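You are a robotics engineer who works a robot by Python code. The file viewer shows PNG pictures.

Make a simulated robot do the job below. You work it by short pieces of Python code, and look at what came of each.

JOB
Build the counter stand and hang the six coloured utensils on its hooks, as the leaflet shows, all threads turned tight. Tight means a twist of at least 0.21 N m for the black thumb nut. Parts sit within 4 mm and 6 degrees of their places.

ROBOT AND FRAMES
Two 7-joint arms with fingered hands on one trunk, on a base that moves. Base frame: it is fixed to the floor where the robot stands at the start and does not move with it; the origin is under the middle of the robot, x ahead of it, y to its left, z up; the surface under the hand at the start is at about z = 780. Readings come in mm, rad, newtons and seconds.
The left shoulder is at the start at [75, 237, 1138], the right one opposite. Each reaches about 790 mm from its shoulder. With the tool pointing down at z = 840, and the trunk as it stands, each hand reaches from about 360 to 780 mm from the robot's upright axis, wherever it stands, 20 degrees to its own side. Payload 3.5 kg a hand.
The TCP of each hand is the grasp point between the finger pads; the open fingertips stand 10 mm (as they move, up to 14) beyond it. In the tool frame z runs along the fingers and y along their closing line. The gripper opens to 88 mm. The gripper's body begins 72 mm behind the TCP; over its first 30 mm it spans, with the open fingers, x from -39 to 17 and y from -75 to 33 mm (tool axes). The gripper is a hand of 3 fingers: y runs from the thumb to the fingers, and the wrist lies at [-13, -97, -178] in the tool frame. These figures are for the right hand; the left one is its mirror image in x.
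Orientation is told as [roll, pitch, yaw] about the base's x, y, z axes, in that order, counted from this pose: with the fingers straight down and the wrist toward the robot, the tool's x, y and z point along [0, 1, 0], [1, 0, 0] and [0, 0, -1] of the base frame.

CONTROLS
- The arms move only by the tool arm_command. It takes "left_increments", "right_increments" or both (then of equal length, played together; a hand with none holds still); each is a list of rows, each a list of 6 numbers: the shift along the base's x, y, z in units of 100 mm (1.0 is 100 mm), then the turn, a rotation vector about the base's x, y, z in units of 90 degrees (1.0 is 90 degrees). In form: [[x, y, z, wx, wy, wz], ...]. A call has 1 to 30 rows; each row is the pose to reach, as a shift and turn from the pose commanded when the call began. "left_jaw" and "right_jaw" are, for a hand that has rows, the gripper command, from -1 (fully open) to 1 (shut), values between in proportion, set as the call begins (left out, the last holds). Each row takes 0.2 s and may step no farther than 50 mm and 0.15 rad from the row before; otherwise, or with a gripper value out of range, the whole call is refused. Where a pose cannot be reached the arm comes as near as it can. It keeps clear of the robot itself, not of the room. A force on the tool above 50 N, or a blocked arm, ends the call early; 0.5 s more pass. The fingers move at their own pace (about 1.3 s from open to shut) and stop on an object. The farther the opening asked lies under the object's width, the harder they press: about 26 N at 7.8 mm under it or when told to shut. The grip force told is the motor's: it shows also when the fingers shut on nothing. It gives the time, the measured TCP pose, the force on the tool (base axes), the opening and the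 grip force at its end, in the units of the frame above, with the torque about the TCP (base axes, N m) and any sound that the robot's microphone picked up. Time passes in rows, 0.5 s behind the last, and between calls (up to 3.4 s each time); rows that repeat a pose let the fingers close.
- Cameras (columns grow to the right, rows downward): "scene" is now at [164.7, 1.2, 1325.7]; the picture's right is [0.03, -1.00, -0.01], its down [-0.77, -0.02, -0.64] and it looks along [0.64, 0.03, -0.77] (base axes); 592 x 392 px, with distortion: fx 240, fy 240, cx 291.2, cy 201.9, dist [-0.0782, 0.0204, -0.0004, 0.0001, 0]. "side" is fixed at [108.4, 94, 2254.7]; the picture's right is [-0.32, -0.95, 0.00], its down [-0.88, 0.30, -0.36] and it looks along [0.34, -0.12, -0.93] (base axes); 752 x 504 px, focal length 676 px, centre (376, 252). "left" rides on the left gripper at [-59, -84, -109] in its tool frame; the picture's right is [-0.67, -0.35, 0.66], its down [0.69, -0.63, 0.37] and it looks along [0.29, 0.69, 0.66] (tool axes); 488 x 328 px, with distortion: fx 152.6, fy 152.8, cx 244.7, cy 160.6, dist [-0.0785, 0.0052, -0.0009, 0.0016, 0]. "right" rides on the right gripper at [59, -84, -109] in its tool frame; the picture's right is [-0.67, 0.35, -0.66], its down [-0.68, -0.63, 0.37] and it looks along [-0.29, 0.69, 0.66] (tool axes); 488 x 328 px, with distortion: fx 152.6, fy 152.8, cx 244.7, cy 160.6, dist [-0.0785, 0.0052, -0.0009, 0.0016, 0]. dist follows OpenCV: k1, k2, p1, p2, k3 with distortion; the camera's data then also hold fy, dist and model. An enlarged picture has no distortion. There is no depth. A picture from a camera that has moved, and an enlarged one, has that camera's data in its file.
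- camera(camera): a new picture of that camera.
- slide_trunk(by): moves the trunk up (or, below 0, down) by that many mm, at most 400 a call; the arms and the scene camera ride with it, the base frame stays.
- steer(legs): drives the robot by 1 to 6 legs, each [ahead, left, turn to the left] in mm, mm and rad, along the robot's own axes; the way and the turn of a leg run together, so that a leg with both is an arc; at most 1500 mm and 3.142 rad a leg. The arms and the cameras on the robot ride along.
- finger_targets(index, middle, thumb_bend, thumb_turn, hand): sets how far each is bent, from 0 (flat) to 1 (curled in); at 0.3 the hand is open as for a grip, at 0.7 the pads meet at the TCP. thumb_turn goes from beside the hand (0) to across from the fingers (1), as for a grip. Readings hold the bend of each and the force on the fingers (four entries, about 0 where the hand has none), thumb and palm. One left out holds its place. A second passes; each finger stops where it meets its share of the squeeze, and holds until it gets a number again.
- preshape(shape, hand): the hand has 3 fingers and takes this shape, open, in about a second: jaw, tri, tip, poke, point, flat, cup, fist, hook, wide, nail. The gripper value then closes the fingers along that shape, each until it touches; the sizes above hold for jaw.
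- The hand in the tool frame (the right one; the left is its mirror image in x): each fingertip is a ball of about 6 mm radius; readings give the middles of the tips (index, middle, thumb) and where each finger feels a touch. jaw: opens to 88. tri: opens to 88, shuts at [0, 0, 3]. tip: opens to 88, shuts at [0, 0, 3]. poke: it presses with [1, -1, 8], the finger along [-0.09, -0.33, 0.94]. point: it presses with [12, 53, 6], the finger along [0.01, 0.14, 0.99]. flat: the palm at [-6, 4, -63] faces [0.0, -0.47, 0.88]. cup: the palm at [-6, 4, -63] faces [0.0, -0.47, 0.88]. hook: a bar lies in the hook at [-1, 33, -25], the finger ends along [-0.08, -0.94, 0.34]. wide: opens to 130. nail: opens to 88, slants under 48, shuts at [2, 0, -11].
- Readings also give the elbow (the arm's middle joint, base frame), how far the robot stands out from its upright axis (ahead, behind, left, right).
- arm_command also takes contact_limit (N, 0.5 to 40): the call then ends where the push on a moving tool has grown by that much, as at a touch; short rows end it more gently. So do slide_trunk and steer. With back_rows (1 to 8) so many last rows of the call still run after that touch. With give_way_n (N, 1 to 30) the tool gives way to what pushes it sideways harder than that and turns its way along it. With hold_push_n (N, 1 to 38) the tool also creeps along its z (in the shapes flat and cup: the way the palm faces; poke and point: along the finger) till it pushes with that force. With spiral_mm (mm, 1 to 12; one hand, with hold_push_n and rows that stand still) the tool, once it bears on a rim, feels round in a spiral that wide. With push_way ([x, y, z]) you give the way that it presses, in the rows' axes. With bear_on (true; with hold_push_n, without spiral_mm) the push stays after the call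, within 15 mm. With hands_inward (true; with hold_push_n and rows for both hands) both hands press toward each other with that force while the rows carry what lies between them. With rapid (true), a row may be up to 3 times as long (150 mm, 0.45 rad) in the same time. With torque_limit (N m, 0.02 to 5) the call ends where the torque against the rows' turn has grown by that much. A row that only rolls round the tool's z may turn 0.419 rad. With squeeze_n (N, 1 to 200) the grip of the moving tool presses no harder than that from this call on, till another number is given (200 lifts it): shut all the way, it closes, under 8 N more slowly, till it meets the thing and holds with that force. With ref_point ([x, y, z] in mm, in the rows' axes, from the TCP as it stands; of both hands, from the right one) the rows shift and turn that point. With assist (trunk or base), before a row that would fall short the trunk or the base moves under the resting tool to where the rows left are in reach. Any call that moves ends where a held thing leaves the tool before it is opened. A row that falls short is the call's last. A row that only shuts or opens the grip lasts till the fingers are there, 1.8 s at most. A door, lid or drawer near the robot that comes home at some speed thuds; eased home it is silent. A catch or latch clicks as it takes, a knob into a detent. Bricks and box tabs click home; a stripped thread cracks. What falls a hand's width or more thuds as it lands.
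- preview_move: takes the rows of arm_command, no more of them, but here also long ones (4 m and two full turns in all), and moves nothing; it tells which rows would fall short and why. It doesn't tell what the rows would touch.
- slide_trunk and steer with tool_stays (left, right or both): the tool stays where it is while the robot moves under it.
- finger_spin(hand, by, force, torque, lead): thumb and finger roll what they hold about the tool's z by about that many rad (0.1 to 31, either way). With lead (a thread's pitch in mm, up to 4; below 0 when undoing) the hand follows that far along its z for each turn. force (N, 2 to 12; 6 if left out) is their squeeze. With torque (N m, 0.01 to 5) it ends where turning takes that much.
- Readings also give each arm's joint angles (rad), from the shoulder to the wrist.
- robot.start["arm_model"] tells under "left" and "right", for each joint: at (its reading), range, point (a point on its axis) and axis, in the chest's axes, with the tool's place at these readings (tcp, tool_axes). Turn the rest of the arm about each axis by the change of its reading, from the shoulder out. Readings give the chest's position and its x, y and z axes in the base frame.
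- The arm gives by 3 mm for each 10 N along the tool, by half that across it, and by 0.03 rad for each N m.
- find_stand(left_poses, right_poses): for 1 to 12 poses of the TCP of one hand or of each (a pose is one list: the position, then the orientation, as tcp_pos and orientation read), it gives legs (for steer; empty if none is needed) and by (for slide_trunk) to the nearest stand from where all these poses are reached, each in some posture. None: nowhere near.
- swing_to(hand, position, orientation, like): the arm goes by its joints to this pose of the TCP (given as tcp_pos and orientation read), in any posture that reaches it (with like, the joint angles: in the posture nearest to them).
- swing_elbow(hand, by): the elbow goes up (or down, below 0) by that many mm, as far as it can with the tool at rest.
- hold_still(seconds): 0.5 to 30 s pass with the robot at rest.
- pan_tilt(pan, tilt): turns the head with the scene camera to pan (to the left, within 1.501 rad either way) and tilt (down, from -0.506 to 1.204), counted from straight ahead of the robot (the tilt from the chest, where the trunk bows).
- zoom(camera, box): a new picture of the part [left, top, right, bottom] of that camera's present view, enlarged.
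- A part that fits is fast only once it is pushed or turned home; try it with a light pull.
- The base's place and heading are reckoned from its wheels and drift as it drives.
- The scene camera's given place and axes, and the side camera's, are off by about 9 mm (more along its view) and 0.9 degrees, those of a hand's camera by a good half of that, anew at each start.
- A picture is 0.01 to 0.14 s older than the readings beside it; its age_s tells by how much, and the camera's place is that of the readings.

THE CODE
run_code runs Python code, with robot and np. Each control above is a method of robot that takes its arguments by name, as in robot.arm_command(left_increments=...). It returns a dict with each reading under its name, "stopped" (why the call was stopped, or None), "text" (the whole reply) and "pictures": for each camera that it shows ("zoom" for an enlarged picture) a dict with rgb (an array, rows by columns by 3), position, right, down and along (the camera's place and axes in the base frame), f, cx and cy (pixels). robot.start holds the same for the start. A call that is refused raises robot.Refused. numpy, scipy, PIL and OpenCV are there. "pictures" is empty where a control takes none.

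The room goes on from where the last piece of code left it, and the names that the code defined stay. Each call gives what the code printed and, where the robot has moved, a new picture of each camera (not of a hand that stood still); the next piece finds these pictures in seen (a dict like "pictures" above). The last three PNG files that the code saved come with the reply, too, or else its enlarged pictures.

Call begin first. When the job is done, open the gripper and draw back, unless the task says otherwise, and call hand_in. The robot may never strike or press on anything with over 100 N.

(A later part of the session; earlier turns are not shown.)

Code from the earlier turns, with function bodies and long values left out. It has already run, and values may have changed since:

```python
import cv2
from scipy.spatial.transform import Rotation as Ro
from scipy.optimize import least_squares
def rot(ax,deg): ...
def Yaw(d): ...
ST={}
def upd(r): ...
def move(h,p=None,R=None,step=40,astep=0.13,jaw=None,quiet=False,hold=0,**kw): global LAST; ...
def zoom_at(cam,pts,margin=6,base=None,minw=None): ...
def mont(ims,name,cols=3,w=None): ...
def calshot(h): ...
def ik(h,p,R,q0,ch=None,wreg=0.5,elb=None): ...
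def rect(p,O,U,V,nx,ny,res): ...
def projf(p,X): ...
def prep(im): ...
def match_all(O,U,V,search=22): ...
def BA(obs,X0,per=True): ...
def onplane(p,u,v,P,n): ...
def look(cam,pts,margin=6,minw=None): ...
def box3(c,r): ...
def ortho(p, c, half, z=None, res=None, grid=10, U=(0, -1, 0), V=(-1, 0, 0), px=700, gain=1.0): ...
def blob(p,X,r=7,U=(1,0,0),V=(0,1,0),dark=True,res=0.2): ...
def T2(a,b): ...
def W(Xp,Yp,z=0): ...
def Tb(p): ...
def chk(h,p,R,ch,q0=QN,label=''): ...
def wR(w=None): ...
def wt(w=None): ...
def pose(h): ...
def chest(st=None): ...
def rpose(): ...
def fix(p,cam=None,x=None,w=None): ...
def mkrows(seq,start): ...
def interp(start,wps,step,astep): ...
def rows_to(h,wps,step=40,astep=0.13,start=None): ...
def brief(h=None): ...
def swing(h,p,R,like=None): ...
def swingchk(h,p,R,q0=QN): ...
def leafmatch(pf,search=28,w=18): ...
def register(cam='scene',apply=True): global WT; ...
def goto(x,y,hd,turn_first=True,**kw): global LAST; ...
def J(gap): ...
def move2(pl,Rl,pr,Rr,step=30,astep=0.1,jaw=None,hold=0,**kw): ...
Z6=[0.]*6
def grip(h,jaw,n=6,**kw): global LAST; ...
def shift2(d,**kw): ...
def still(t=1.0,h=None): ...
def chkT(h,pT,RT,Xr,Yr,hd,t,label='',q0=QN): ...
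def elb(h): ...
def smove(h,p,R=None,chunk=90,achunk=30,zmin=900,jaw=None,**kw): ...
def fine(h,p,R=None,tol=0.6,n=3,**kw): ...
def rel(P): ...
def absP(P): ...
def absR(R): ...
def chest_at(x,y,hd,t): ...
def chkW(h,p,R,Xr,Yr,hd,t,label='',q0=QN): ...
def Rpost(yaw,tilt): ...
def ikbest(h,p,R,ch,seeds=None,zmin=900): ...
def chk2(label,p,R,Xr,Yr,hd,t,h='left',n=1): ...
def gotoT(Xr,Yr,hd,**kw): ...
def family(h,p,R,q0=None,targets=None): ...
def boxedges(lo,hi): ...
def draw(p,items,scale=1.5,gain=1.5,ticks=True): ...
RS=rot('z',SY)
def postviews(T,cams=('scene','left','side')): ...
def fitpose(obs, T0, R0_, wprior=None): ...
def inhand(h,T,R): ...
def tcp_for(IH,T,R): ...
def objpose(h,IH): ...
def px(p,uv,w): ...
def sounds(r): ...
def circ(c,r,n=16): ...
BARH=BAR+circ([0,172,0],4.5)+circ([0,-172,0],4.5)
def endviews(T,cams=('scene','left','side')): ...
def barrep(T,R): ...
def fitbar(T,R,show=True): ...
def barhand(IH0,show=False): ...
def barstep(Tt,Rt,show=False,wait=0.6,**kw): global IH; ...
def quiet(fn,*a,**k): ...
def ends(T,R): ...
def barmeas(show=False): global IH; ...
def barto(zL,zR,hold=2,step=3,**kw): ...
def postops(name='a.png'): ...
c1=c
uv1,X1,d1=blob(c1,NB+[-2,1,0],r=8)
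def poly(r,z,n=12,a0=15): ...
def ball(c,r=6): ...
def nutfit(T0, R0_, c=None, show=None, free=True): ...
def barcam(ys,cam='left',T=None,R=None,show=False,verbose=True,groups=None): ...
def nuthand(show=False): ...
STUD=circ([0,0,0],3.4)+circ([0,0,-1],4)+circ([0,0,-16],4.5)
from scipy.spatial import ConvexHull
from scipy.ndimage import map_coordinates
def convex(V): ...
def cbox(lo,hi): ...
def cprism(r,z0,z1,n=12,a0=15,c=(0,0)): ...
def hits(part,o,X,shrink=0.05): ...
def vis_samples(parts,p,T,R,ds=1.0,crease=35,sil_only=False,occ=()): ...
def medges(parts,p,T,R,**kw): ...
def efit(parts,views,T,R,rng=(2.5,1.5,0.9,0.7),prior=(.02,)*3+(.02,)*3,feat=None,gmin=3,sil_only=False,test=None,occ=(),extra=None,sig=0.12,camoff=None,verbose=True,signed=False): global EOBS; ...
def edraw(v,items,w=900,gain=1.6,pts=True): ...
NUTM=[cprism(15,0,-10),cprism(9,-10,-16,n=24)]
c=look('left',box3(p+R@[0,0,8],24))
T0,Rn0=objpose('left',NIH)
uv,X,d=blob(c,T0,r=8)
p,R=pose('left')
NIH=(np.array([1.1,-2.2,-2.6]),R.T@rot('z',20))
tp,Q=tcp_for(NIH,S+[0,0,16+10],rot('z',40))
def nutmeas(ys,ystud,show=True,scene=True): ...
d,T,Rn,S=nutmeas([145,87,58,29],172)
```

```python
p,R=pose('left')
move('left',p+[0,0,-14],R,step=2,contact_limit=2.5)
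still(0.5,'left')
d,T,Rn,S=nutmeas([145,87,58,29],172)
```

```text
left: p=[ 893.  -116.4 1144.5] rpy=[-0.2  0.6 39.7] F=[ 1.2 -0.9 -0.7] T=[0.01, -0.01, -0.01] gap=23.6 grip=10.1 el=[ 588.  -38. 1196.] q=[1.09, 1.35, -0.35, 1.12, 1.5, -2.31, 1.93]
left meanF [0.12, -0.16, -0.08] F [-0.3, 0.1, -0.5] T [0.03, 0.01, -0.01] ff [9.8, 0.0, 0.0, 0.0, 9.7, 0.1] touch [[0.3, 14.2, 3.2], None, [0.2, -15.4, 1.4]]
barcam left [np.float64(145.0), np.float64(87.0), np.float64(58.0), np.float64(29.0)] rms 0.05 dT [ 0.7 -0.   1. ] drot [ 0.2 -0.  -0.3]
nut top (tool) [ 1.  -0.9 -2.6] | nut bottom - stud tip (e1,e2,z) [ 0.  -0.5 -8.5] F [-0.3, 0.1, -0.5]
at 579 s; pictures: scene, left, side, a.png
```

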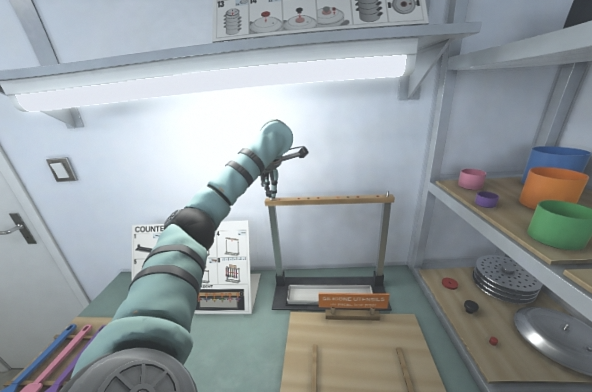

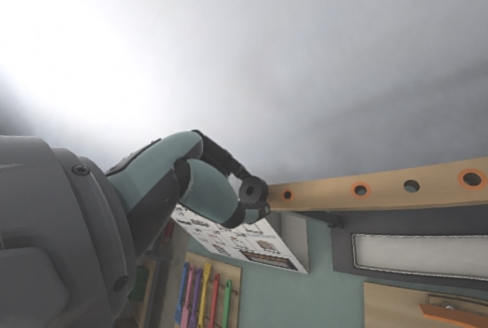

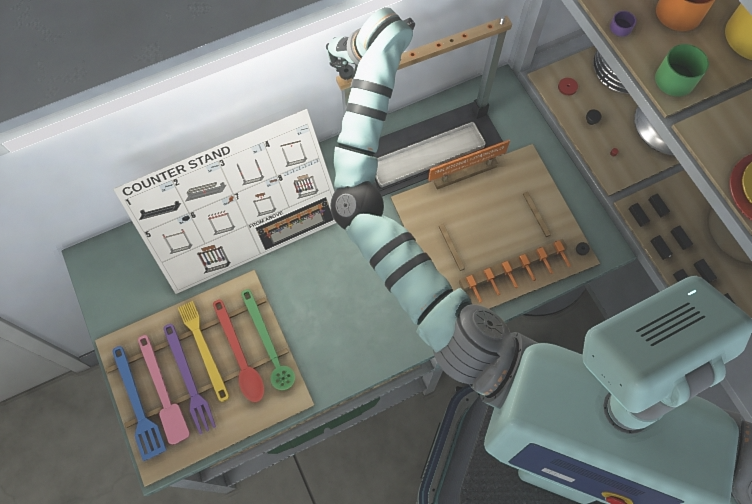

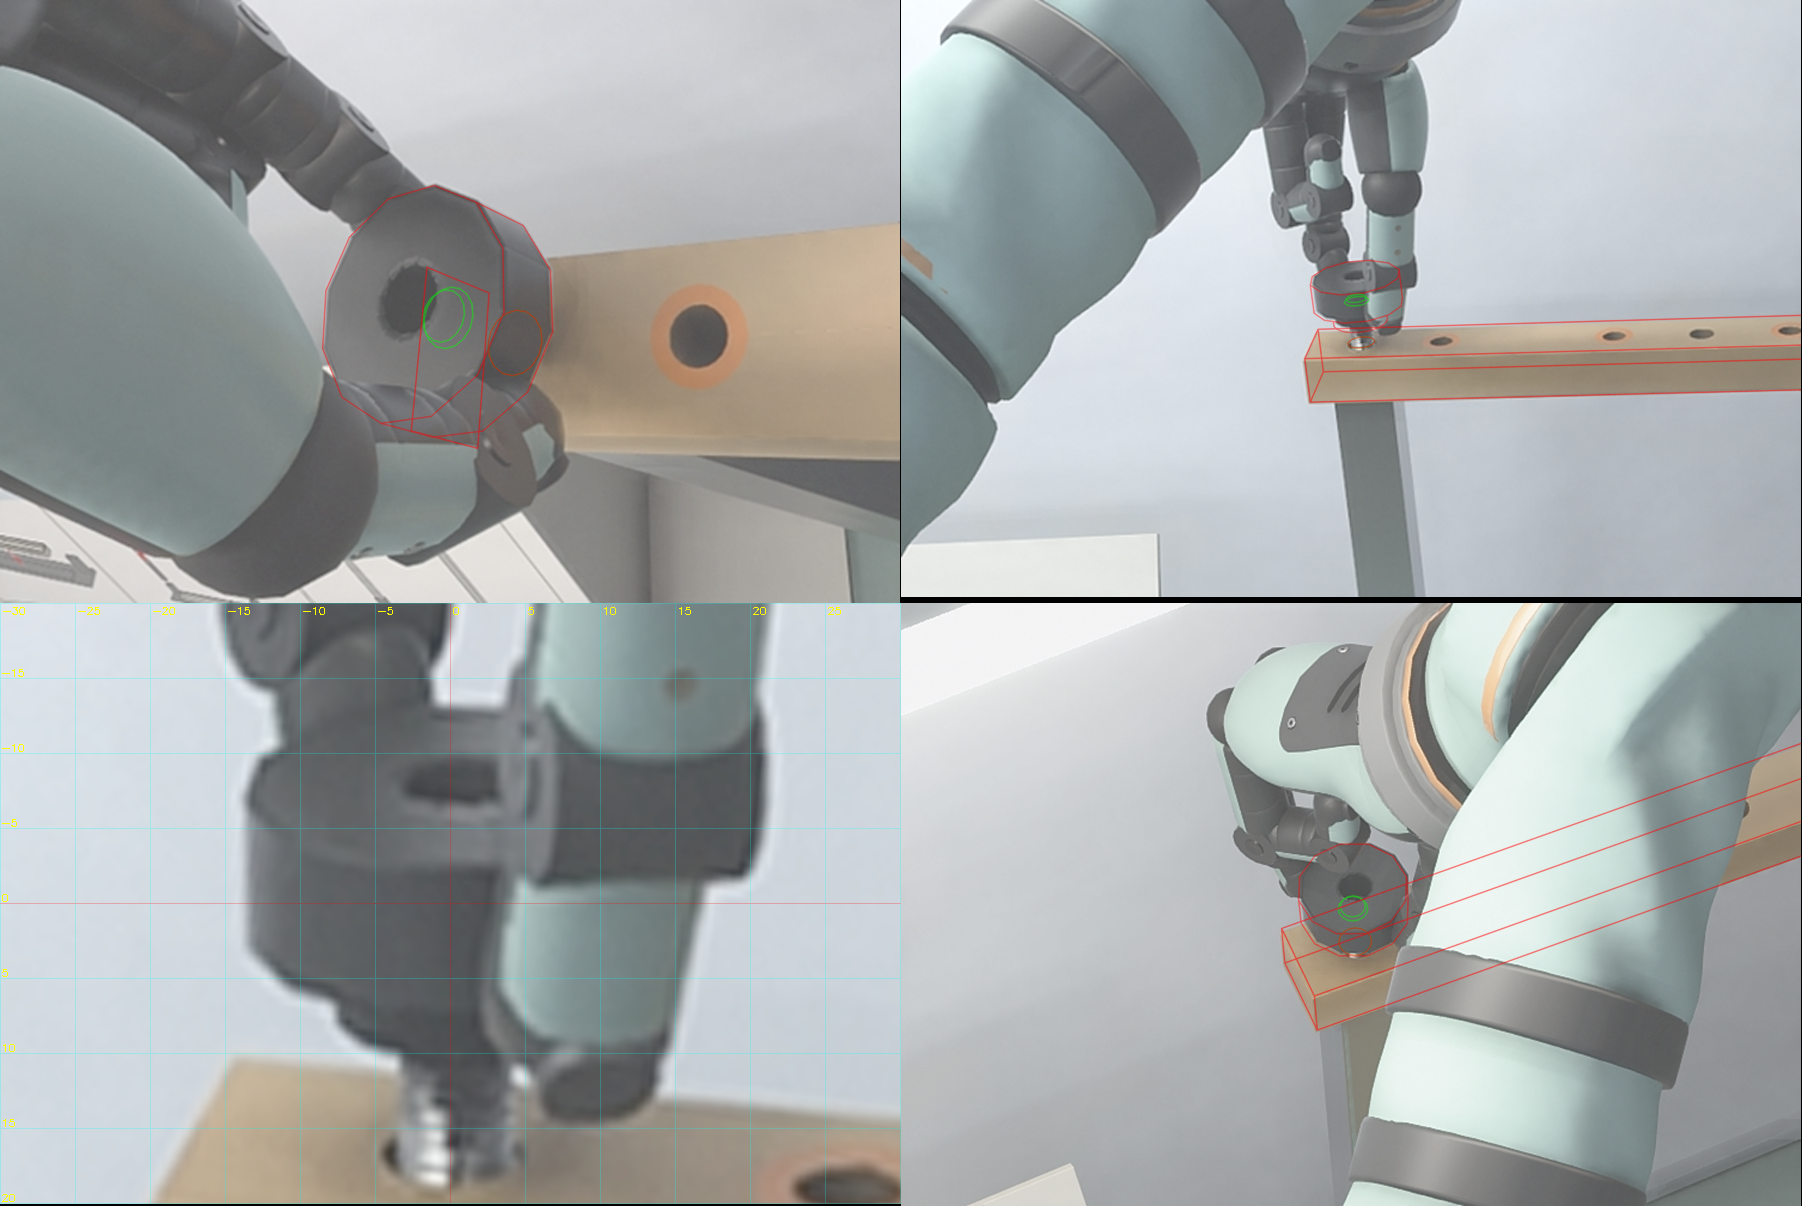

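```python
p,R=pose('left')
move('left',p+[0,0,-6],R,step=1,contact_limit=2.5)
still(0.5,'left')
d,T,Rn,S=nutmeas([145,87,58,29],172)
```

```text
left: p=[ 892.5 -116.4 1139.2] rpy=[-0.2  0.5 39.7] F=[-0.5  0.   1. ] T=[0.03, -0.01, 0.0] gap=23.7 grip=9.7 el=[ 587.  -37. 1194.] q=[1.07, 1.35, -0.35, 1.13, 1.5, -2.3, 1.94]
left meanF [0.18, 0.05, 0.77] F [0.1, 0.5, 0.5] T [0.05, -0.03, 0.0] ff [9.9, 0.1, 0.0, 0.0, 9.8, 0.0] touch [[-0.2, 14.3, 3.7], None, [-0.3, -14.7, 1.4]]
barcam left [np.float64(145.0), np.float64(87.0), np.float64(58.0), np.float64(29.0)] rms 0.05 dT [ 0.1 -0.5  0.7] drot [ 0.2 -0.  -0.2]
nut top (tool) [ 1.1 -1.3 -2.6] | nut bottom - stud tip (e1,e2,z) [ -0.1   0.  -13.5] F [0.1, 0.5, 0.5]
at 581 s; pictures: scene, left, side, a.png
```

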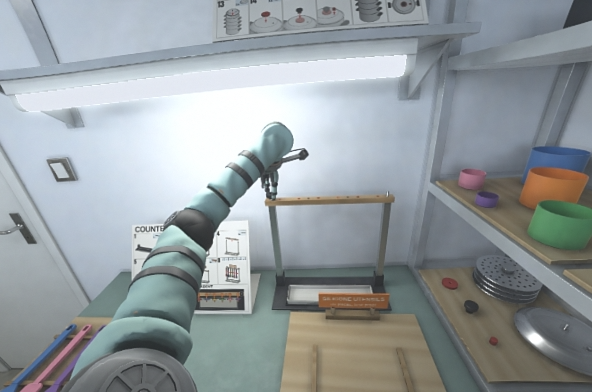

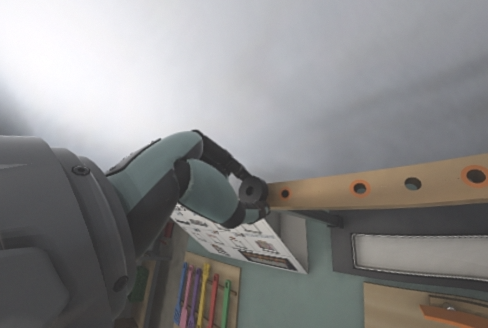

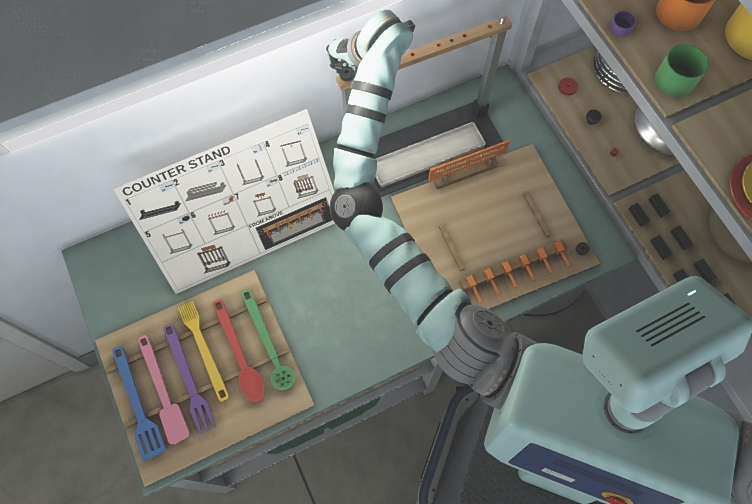

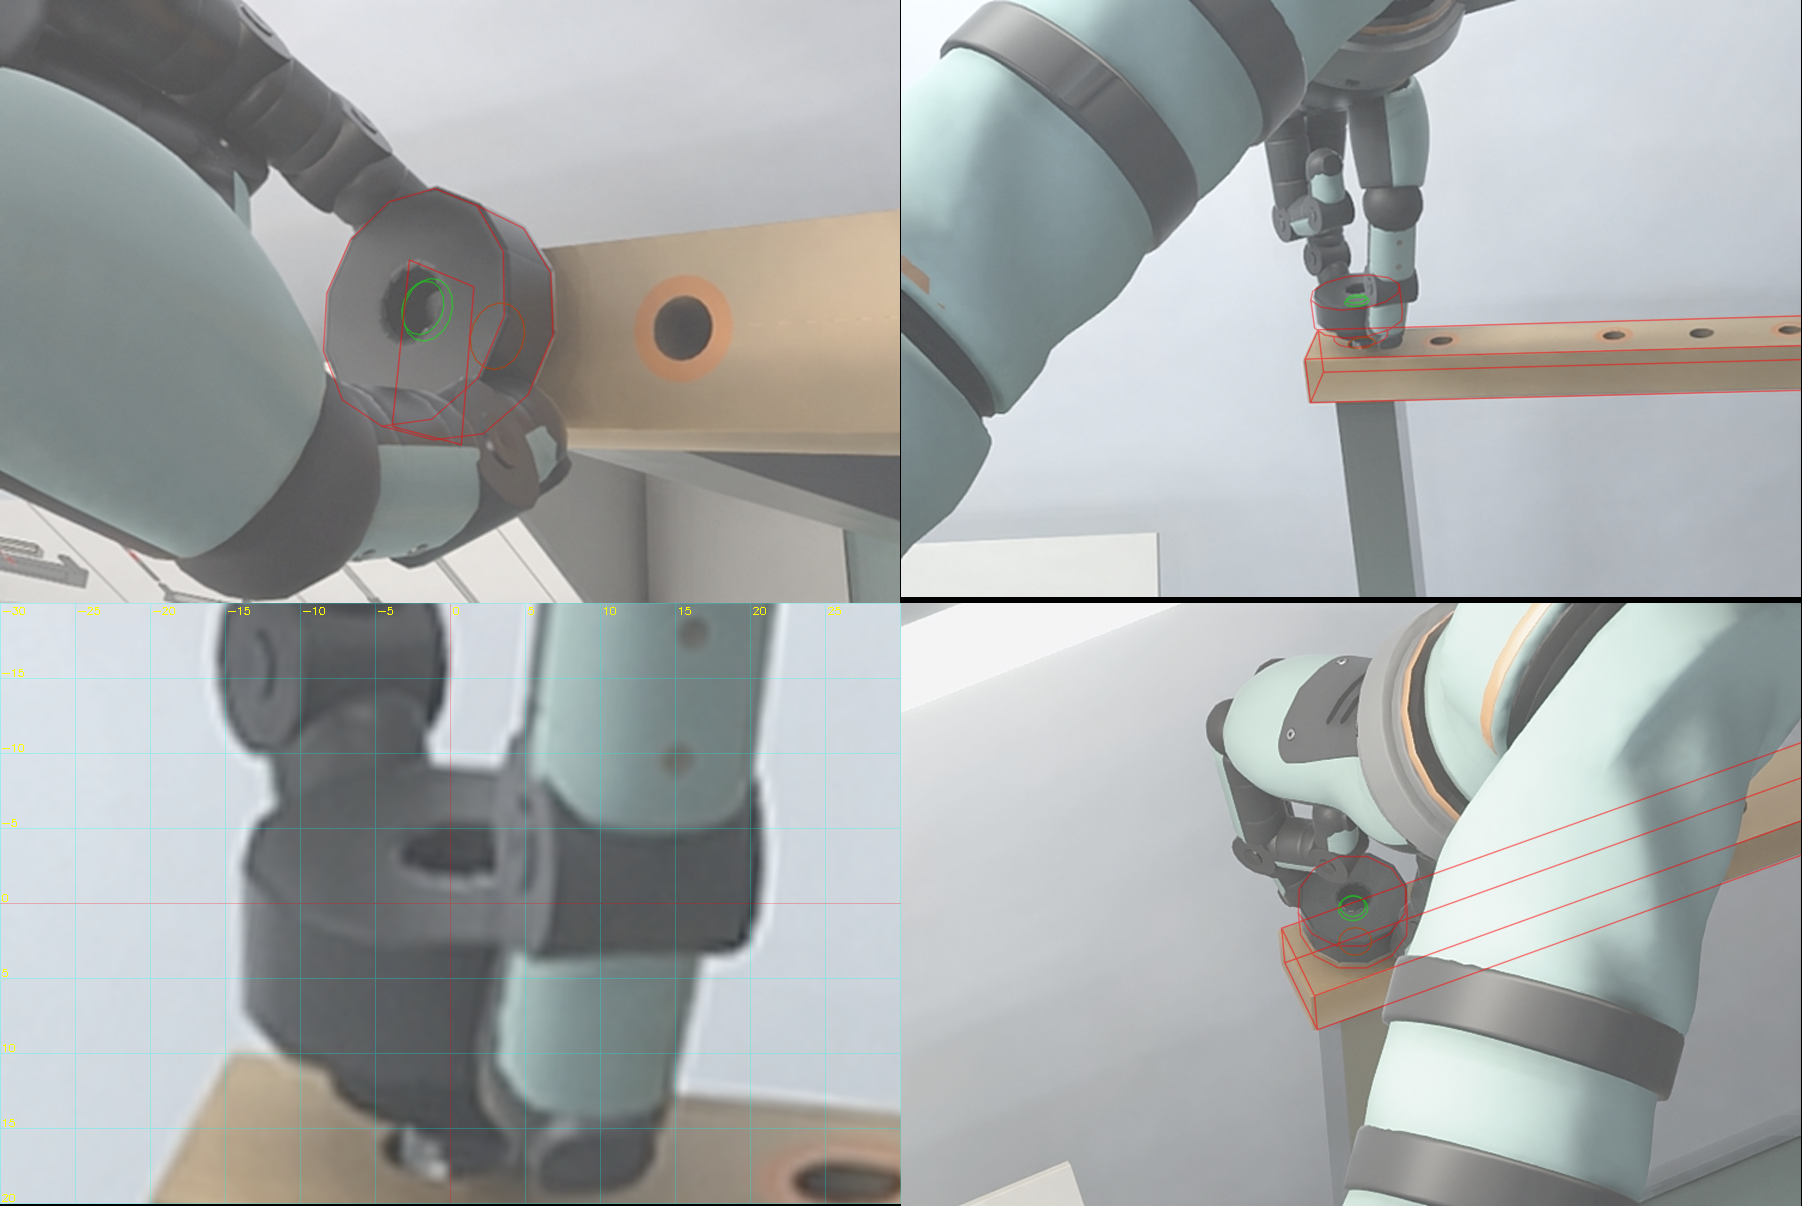

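```python
p,R=pose('left'); ax=p+R@[0.4,-1.0,0]
def turnrows(h,deg,axis_pt,dz=0,astep=6):
    p,R=pose(h); n=int(np.ceil(abs(deg)/astep)); wps=[]
    for k in range(1,n+1):
        Q=rot('z',deg*k/n); wps.append((axis_pt+Q@(p-axis_pt)+[0,0,dz*k/n],Q@R))
    return mkrows(wps,(p,R))
r=upd(robot.arm_command(left_increments=[Z6]*5,hold_push_n=3)); brief('left'); print(r['text'][:300])
r=upd(robot.arm_command(left_increments=turnrows('left',-50,ax),hold_push_n=3,torque_limit=0.15)); brief('left'); sounds(r)
still(0.5,'left')
d,T,Rn,S=nutmeas([145,87,58],172)
```

```text
left: p=[ 892.6 -115.8 1139.1] rpy=[-0.2  0.5 39.7] F=[0.1 0.6 4.2] T=[0.03, -0.02, 0.03] gap=24.1 grip=10.0 el=[ 589.  -34. 1192.] q=[1.07, 1.35, -0.35, 1.13, 1.49, -2.3, 1.94]
time_s: 581.7
left_tcp_pos: [887.8, -108.2, 1139.1]
left_orientation: [-0.003, 0.008, 0.697]
left_wrist_force: [0.1, 0.6, 4.2]
left_mean force: [-0.14, -0.15, 2.06]
left_wrist_torque: [0.03, -0.02, 0.03]
left_finger_gap: 24.1
left_grip_force: 10.0
left_shape: tip
left_bend: [0.6, 1.0, 0.58, 1.0]
lef
left: p=[ 892.3 -116.3 1139. ] rpy=[ -0.2   0.2 -10.7] F=[-0.4  0.3  2.7] T=[0.0, -0.04, 0.03] gap=24.1 grip=10.0 el=[ 565.   13. 1179.] q=[0.78, 1.44, -0.04, 1.18, 1.63, -1.79, 0.84]
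left meanF [-0.07, 0.48, 3.03] F [-0.1, 0.8, 2.4] T [-0.02, -0.01, -0.02] ff [9.6, 0.1, 0.0, 0.1, 9.5, 0.1] touch [[-0.1, 14.2, 2.7], None, [0.3, -15.0, 2.2]]
barcam left [np.float64(145.0), np.float64(87.0), np.float64(58.0)] rms 0.05 dT [-0.8 -0.1  0.5] drot [ 0.1 -0.  -0.3]
nut top (tool) [-0.4 -2.1 -2.6] | nut bottom - stud tip (e1,e2,z) [  0.1  -0.3 -13.2] F [-0.1, 0.8, 2.4]
at 584 s; pictures: scene, left, side, a.png
```

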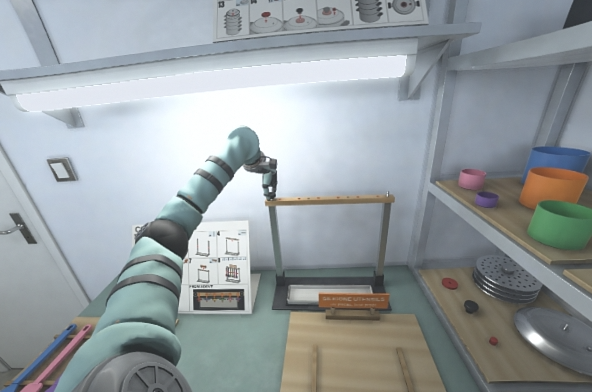

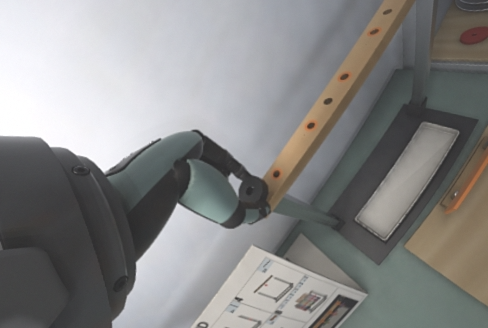

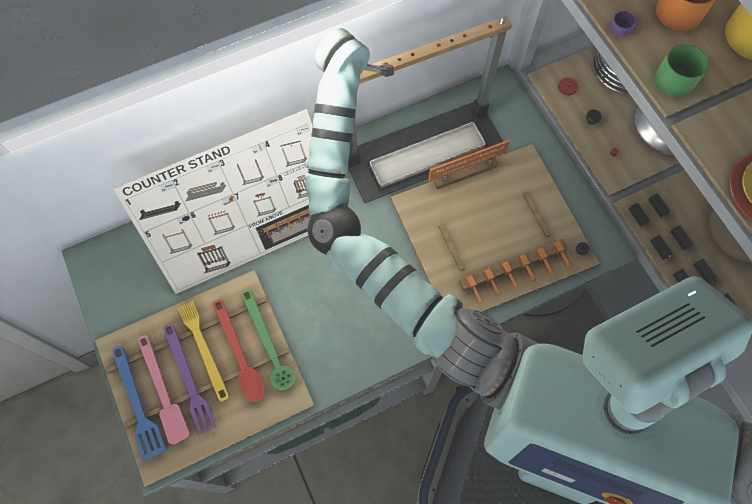

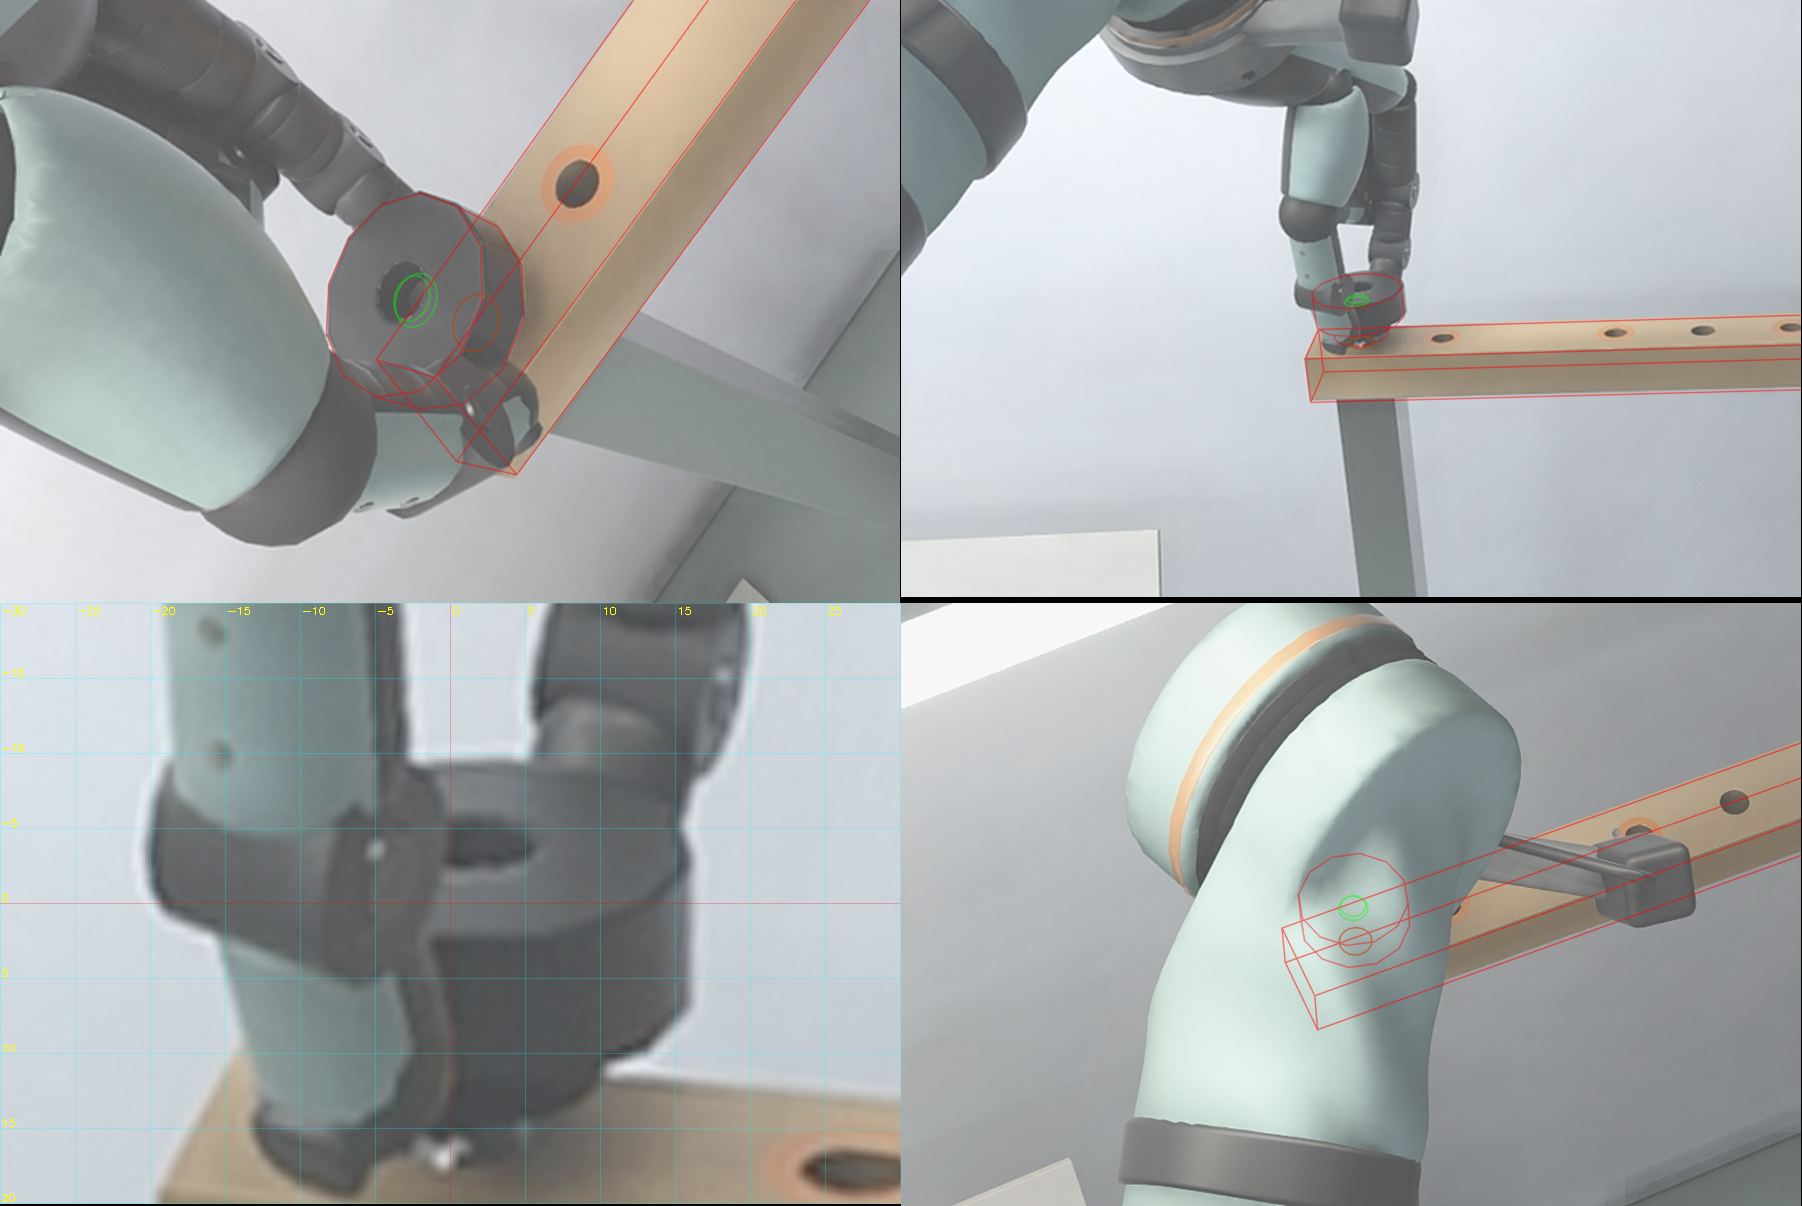

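```python
def spin(by,**kw):
    r=upd(robot.finger_spin(hand='left',by=by,**kw)); t=r['text']
    print('\n'.join(l for l in t.split('\n') if not l.startswith(('right','left_j','left_e','chest','head','stands','trunk','robot x'))))
    return r
r=spin(6.3,lead=1.25,torque=0.12,force=6); brief('left')
def nutview(S):
    a=look('scene',box3(S,22)); U=np.cross([0,0,1],a['position']-S); U/=np.linalg.norm(U)
    mont([draw(look('left',box3(S,22)),[],scale=900/488,gain=1.7),ortho(a,S-[0,0,8],(30,20),U=U,V=(0,0,-1),grid=5,px=900,gain=1.5)],'a.png',2)
nutview(S)
```

```text
time_s: 608.9
left_tcp_pos: [887.5, -110.4, 1135.7]
left_orientation: [-0.003, 0.006, -0.18]
left_wrist_force: [0.7, 0.2, -0.5]
left_wrist_torque: [0.01, -0.01, -0.01]
left_finger_gap: 30.8
left_grip_force: 0.0
left_shape: tip
left_bend: [0.55, 0.96, 0.55, 1.0]
left_finger forces: [0.1, 0.0, 0.0, 0.1, 0.1, 0.0]
left_fingertips: [[0.3, 21.5, 3.8], [7.1, -1.2, -44.0], [1.1, -22.1, 2.0]]
fingers rolled: 6.301
strokes: 12
left: p=[ 892.3 -118.  1135.7] rpy=[ -0.2   0.3 -10.5] F=[ 0.7  0.2 -0.5] T=[0.01, -0.01, -0.01] gap=30.8 grip=0.0 el=[ 565.   12. 1181.] q=[0.78, 1.44, -0.03, 1.18, 1.63, -1.79, 0.84]
at 609 s; pictures: scene, left, side, a.png
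```

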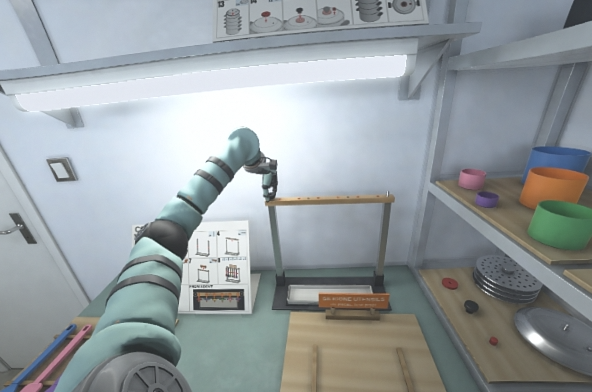

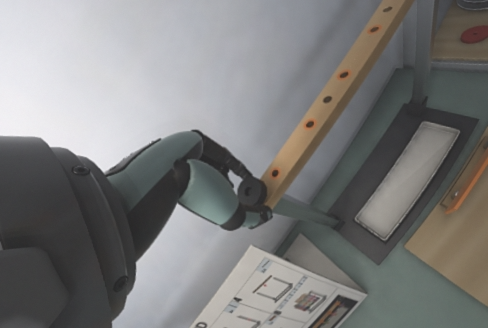

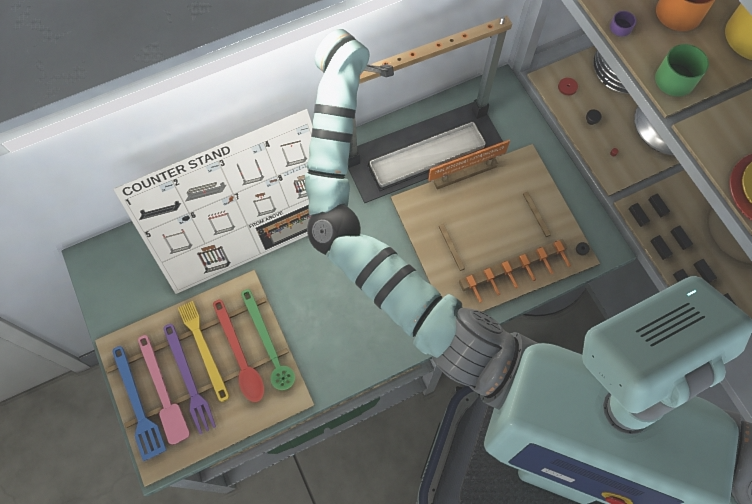

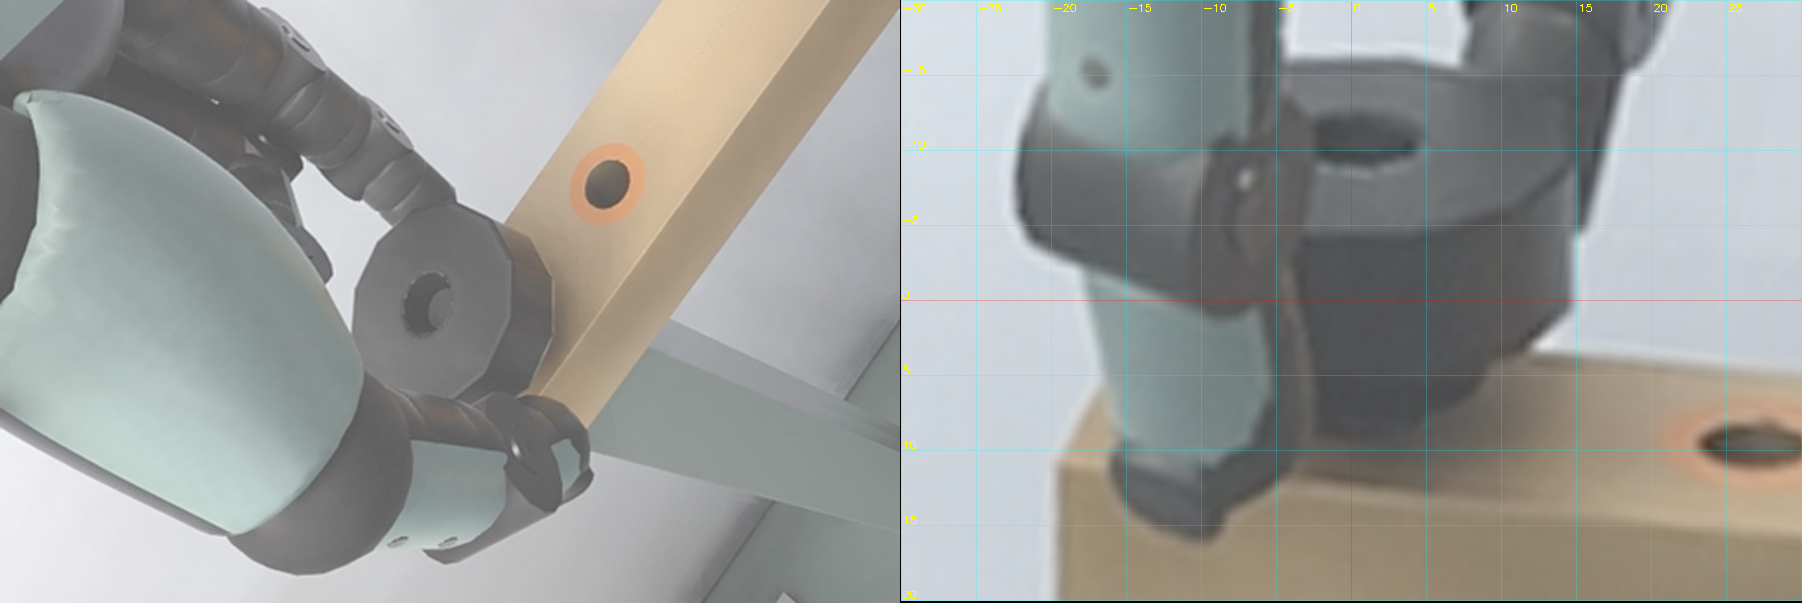

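```python
p,R=pose('left'); fine('left',p+[0,0.7,2.7],R)
r=spin(14,lead=1.25,torque=0.12,force=6); brief('left'); nutview(S)
```

```text
left: p=[ 890.6 -118.2 1137.6] rpy=[ -0.2   0.3 -10.5] F=[ 0.3 -0.3 -0.6] T=[-0.01, 0.02, 0.0] gap=31.8 grip=0.0 el=[ 565.   14. 1181.] q=[0.77, 1.44, -0.03, 1.19, 1.64, -1.79, 0.85]
time_s: 670.8
left_tcp_pos: [885.6, -110.5, 1135.3]
left_orientation: [-0.005, 0.003, -0.201]
left_wrist_force: [-1.5, -0.8, -1.0]
left_wrist_torque: [0.01, 0.01, 0.01]
left_finger_gap: 46.0
left_grip_force: 0.0
left_shape: tip
left_bend: [0.49, 0.93, 0.49, 1.0]
left_finger forces: [0.0, 0.1, 0.0, 0.1, 0.0, 0.0]
left_fingertips: [[-0.4, 29.2, 3.1], [7.6, -3.5, -39.0], [-0.3, -29.6, 1.8]]
fingers rolled: 13.91
strokes: 23
stopped: the twist at the wrist rose to the torque asked for
left: p=[ 890.4 -118.1 1135.3] rpy=[ -0.3   0.2 -11.7] F=[-1.5 -0.8 -1. ] T=[0.01, 0.01, 0.01] gap=46.0 grip=0.0 el=[ 565.   15. 1180.] q=[0.75, 1.45, -0.03, 1.19, 1.65, -1.77, 0.82]
STOPPED: the twist at the wrist rose to the torque asked for
at 671 s; pictures: scene, left, side, a.png
```

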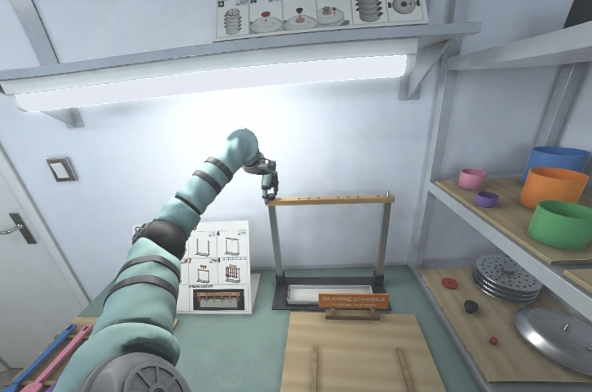

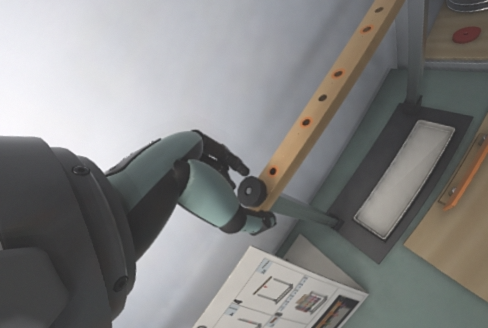

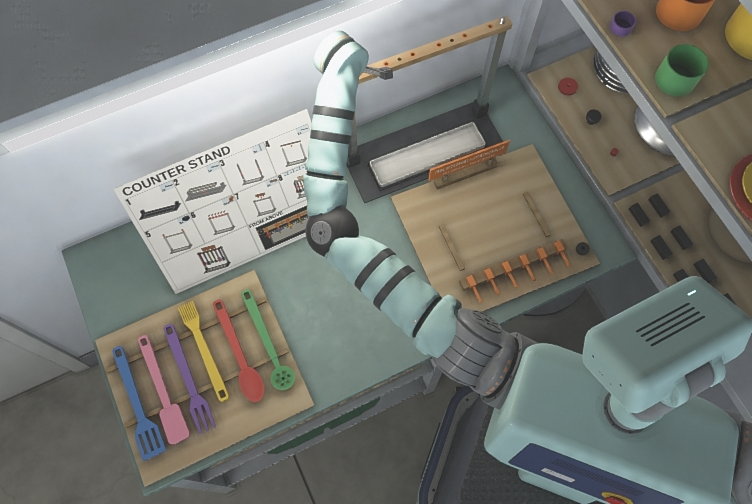

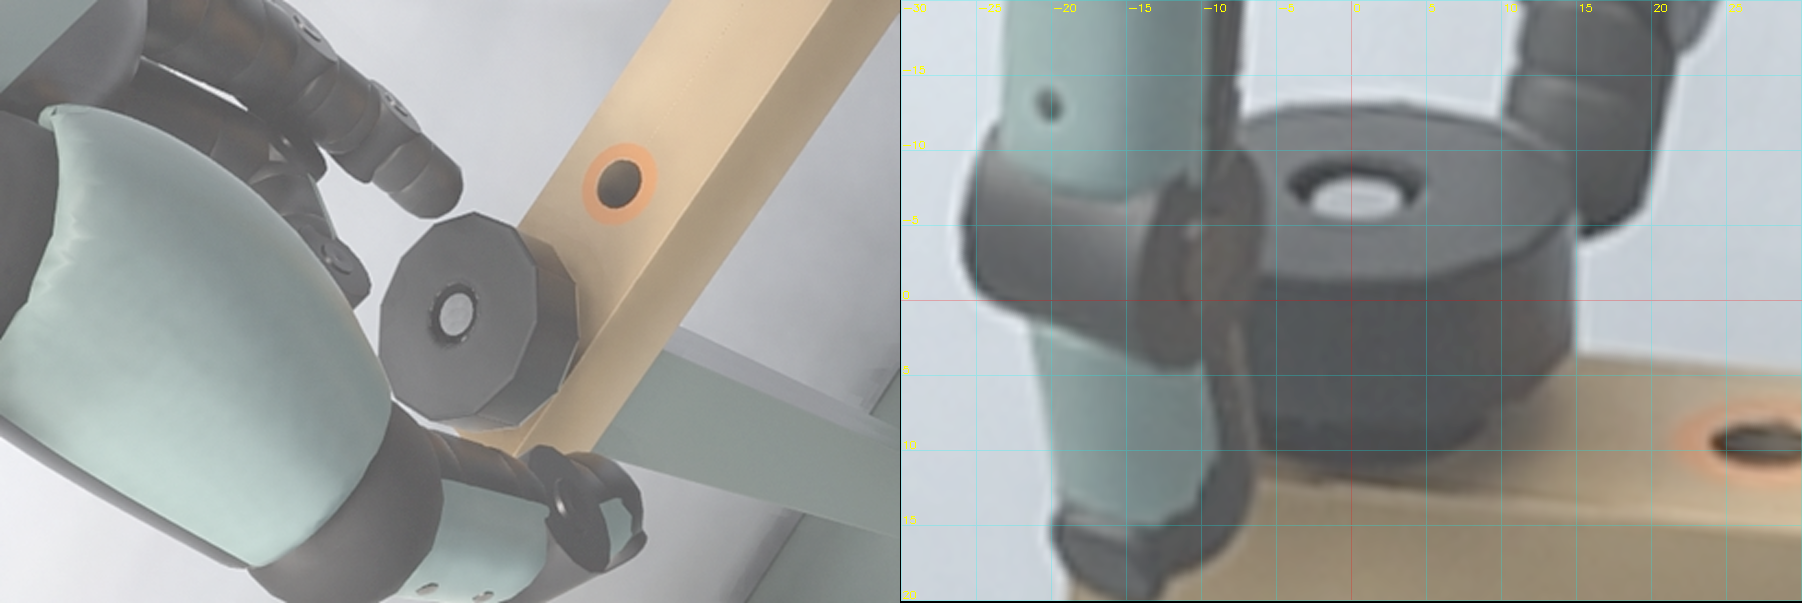

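```python
def nutang(c,X,n=12):
    # angle of the 12-gon from the top face outline
    best=None
    for a in (0,10,20):
        T,Rn=efit([cprism(15,0,-10)],[c],X,rot('z',a),rng=(1.5,0.9,0.7),test=lambda q:q.max(1)<120,gmin=2,prior=(.5,.5,.5,1,1,.01),verbose=False)
        sc=sum(((np.abs(((projf(v,T+P@Rn.T)-U)*nn).sum(1)/s)<0.2).sum() for v,P,U,nn,s in EOBS))
        if best is None or sc>best[0]: best=(sc,T,np.degrees(np.arctan2(Rn[1,0],Rn[0,0]))%30)
    return best
p,R=pose('left'); c=look('left',box3(S,22)); print(nutang(c,S+[0,0,0]))
r=spin(2.0,lead=1.25,torque=0.28,force=12); brief('left'); sounds(r)
c=look('left',box3(S,22)); print(nutang(c,S)); nutview(S)
```

```text
(np.int64(107), array([ 889.9, -115.1, 1135.5]), np.float64(18.727722736697423))
time_s: 688.0
left_tcp_pos: [885.8, -110.3, 1135.2]
left_orientation: [-0.005, 0.003, -0.203]
left_wrist_force: [0.5, 0.7, 0.2]
left_mean force: [0.14, -0.07, 0.02]
left_wrist_torque: [-0.01, -0.02, -0.02]
left_finger_gap: 32.7
left_grip_force: 0.1
left_shape: tip
left_bend: [0.55, 0.95, 0.55, 1.0]
left_finger forces: [0.0, 0.0, 0.0, 0.0, 0.0, 0.0]
left_fingertips: [[0.2, 21.6, 2.9], [7.3, -3.4, -42.4], [0.1, -24.1, 3.4]]
fingers rolled: 2.025
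strokes: 7
left: p=[ 890.6 -117.9 1135.2] rpy=[ -0.3   0.2 -11.9] F=[0.5 0.7 0.2] T=[-0.01, -0.02, -0.02] gap=32.7 grip=0.1 el=[ 565.   15. 1180.] q=[0.76, 1.45, -0.03, 1.19, 1.65, -1.77, 0.82]
(np.int64(41), array([ 890.3, -115.9, 1137. ]), np.float64(8.665518889962808))
at 688 s; pictures: scene, left, side, a.png
```

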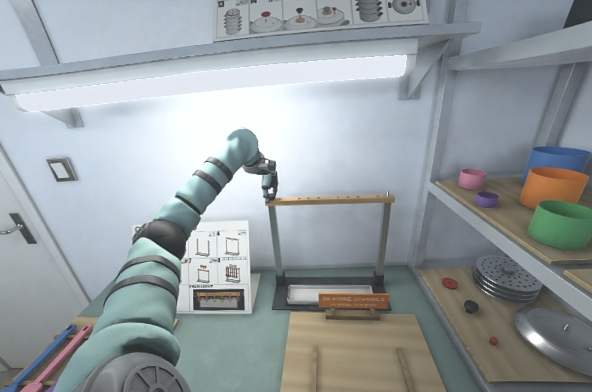

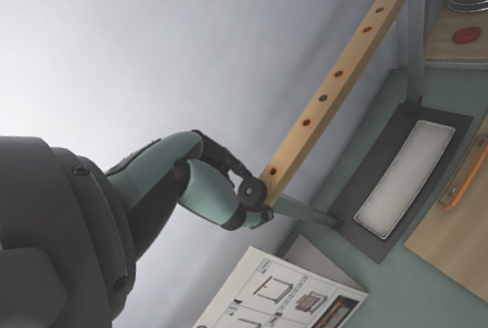

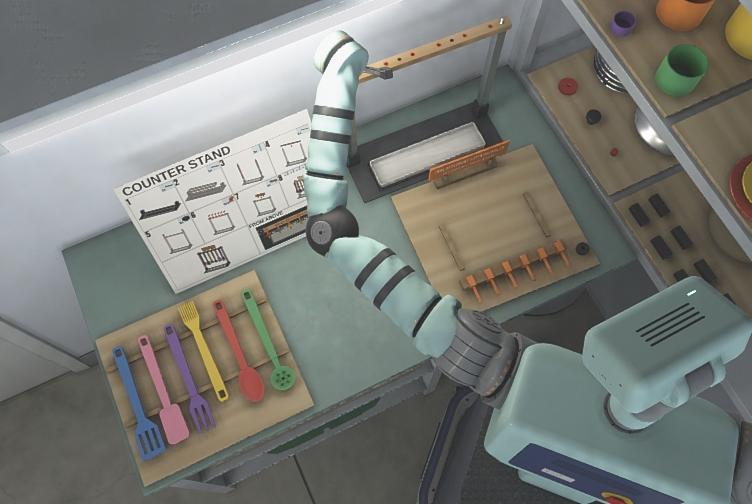

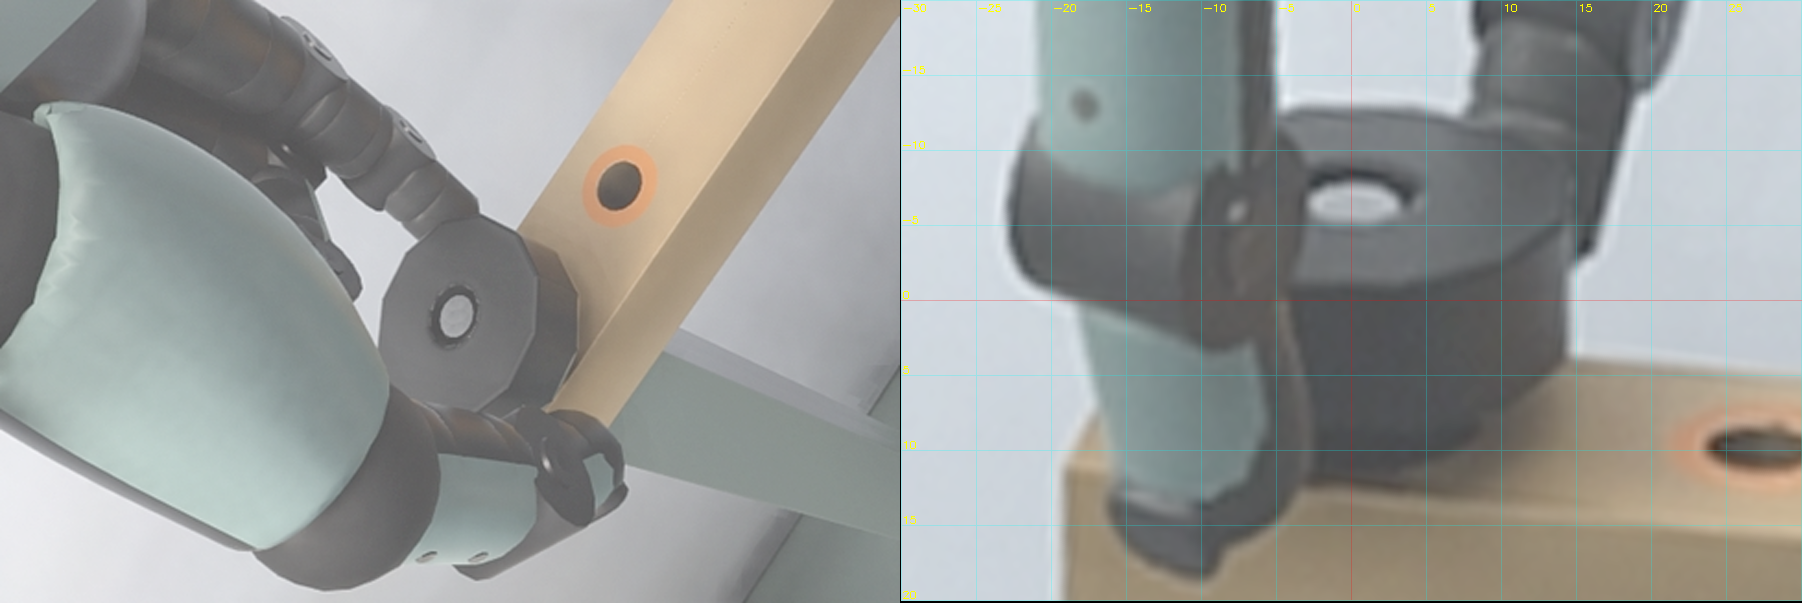

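```python
grip('left',J(44),n=3)
p,R=pose('left'); c=look('left',box3(S,22)); sc,X,a=nutang(c,np.array([889.9,-115.1,1135.5])); print(sc,X,a,'tool',R.T@(X-p))
fine('left',[X[0],X[1],1135],Yaw(a))
p,R=pose('left'); c=look('left',box3(S,22)); sc,X,a=nutang(c,X); print(sc,X,a,'tool',R.T@(X-p))
def meanT(n=6):
    Ts=[]
    for i in range(n):
        r=upd(robot.hold_still(seconds=0.5)); Ts.append(r['left_wrist_torque'])
    return np.mean(Ts,0)
print('zero',meanT(3))
grip('left',1,n=6,squeeze_n=26)
print('zero',meanT(3))
```

```text
left: p=[ 890.6 -117.9 1135.3] rpy=[ -0.3   0.2 -11.9] F=[-0.3  0.3 -0.4] T=[0.0, 0.01, 0.02] gap=42.3 grip=0.0 el=[ 565.   15. 1180.] q=[0.76, 1.45, -0.03, 1.19, 1.65, -1.77, 0.82]
   tips [[-0.2, 28.3, 3.0], [7.4, -3.1, -39.9], [0.0, -28.3, 2.8]] ff [0.0, 0.0, 0.0, 0.0, 0.0, 0.0] []
110 [ 890.1 -114.7 1134.9] 13.183337538728788 tool [ 3.  -1.2  0.4]
left: p=[ 890.4 -114.6 1134.6] rpy=[-0.2 -0.1 13. ] F=[-0.5 -0.2  0.2] T=[-0.01, 0.03, 0.0] gap=42.4 grip=0.0 el=[ 567.    8. 1191.] q=[0.84, 1.46, -0.19, 1.25, 1.53, -1.92, 1.37]
103 [ 891.  -115.1 1136.3] 13.768917998099026 tool [-0.6  0.5 -1.7]
zero [-0. -0.  0.]
left: p=[ 890.4 -114.9 1134.3] rpy=[-0.1 -0.1 13.1] F=[-0.4 -0.1  0.9] T=[0.0, -0.04, 0.02] gap=20.6 grip=26.2 el=[ 570.    9. 1190.] q=[0.84, 1.46, -0.19, 1.26, 1.54, -1.93, 1.38]
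   tips [[-0.2, 17.5, 2.4], [7.2, -2.7, -49.6], [0.4, -17.4, 1.6]] ff [25.3, 0.1, 0.1, 0.1, 25.1, 0.0] [('left_touch', [[0.6, 14.4, 3.4], None, [-0.3, -14.2, 2.3]])]
zero [ 0. -0.  0.]
at 697 s; pictures: scene, left, side, 1412_zoom.png, 1417_zoom.png
```

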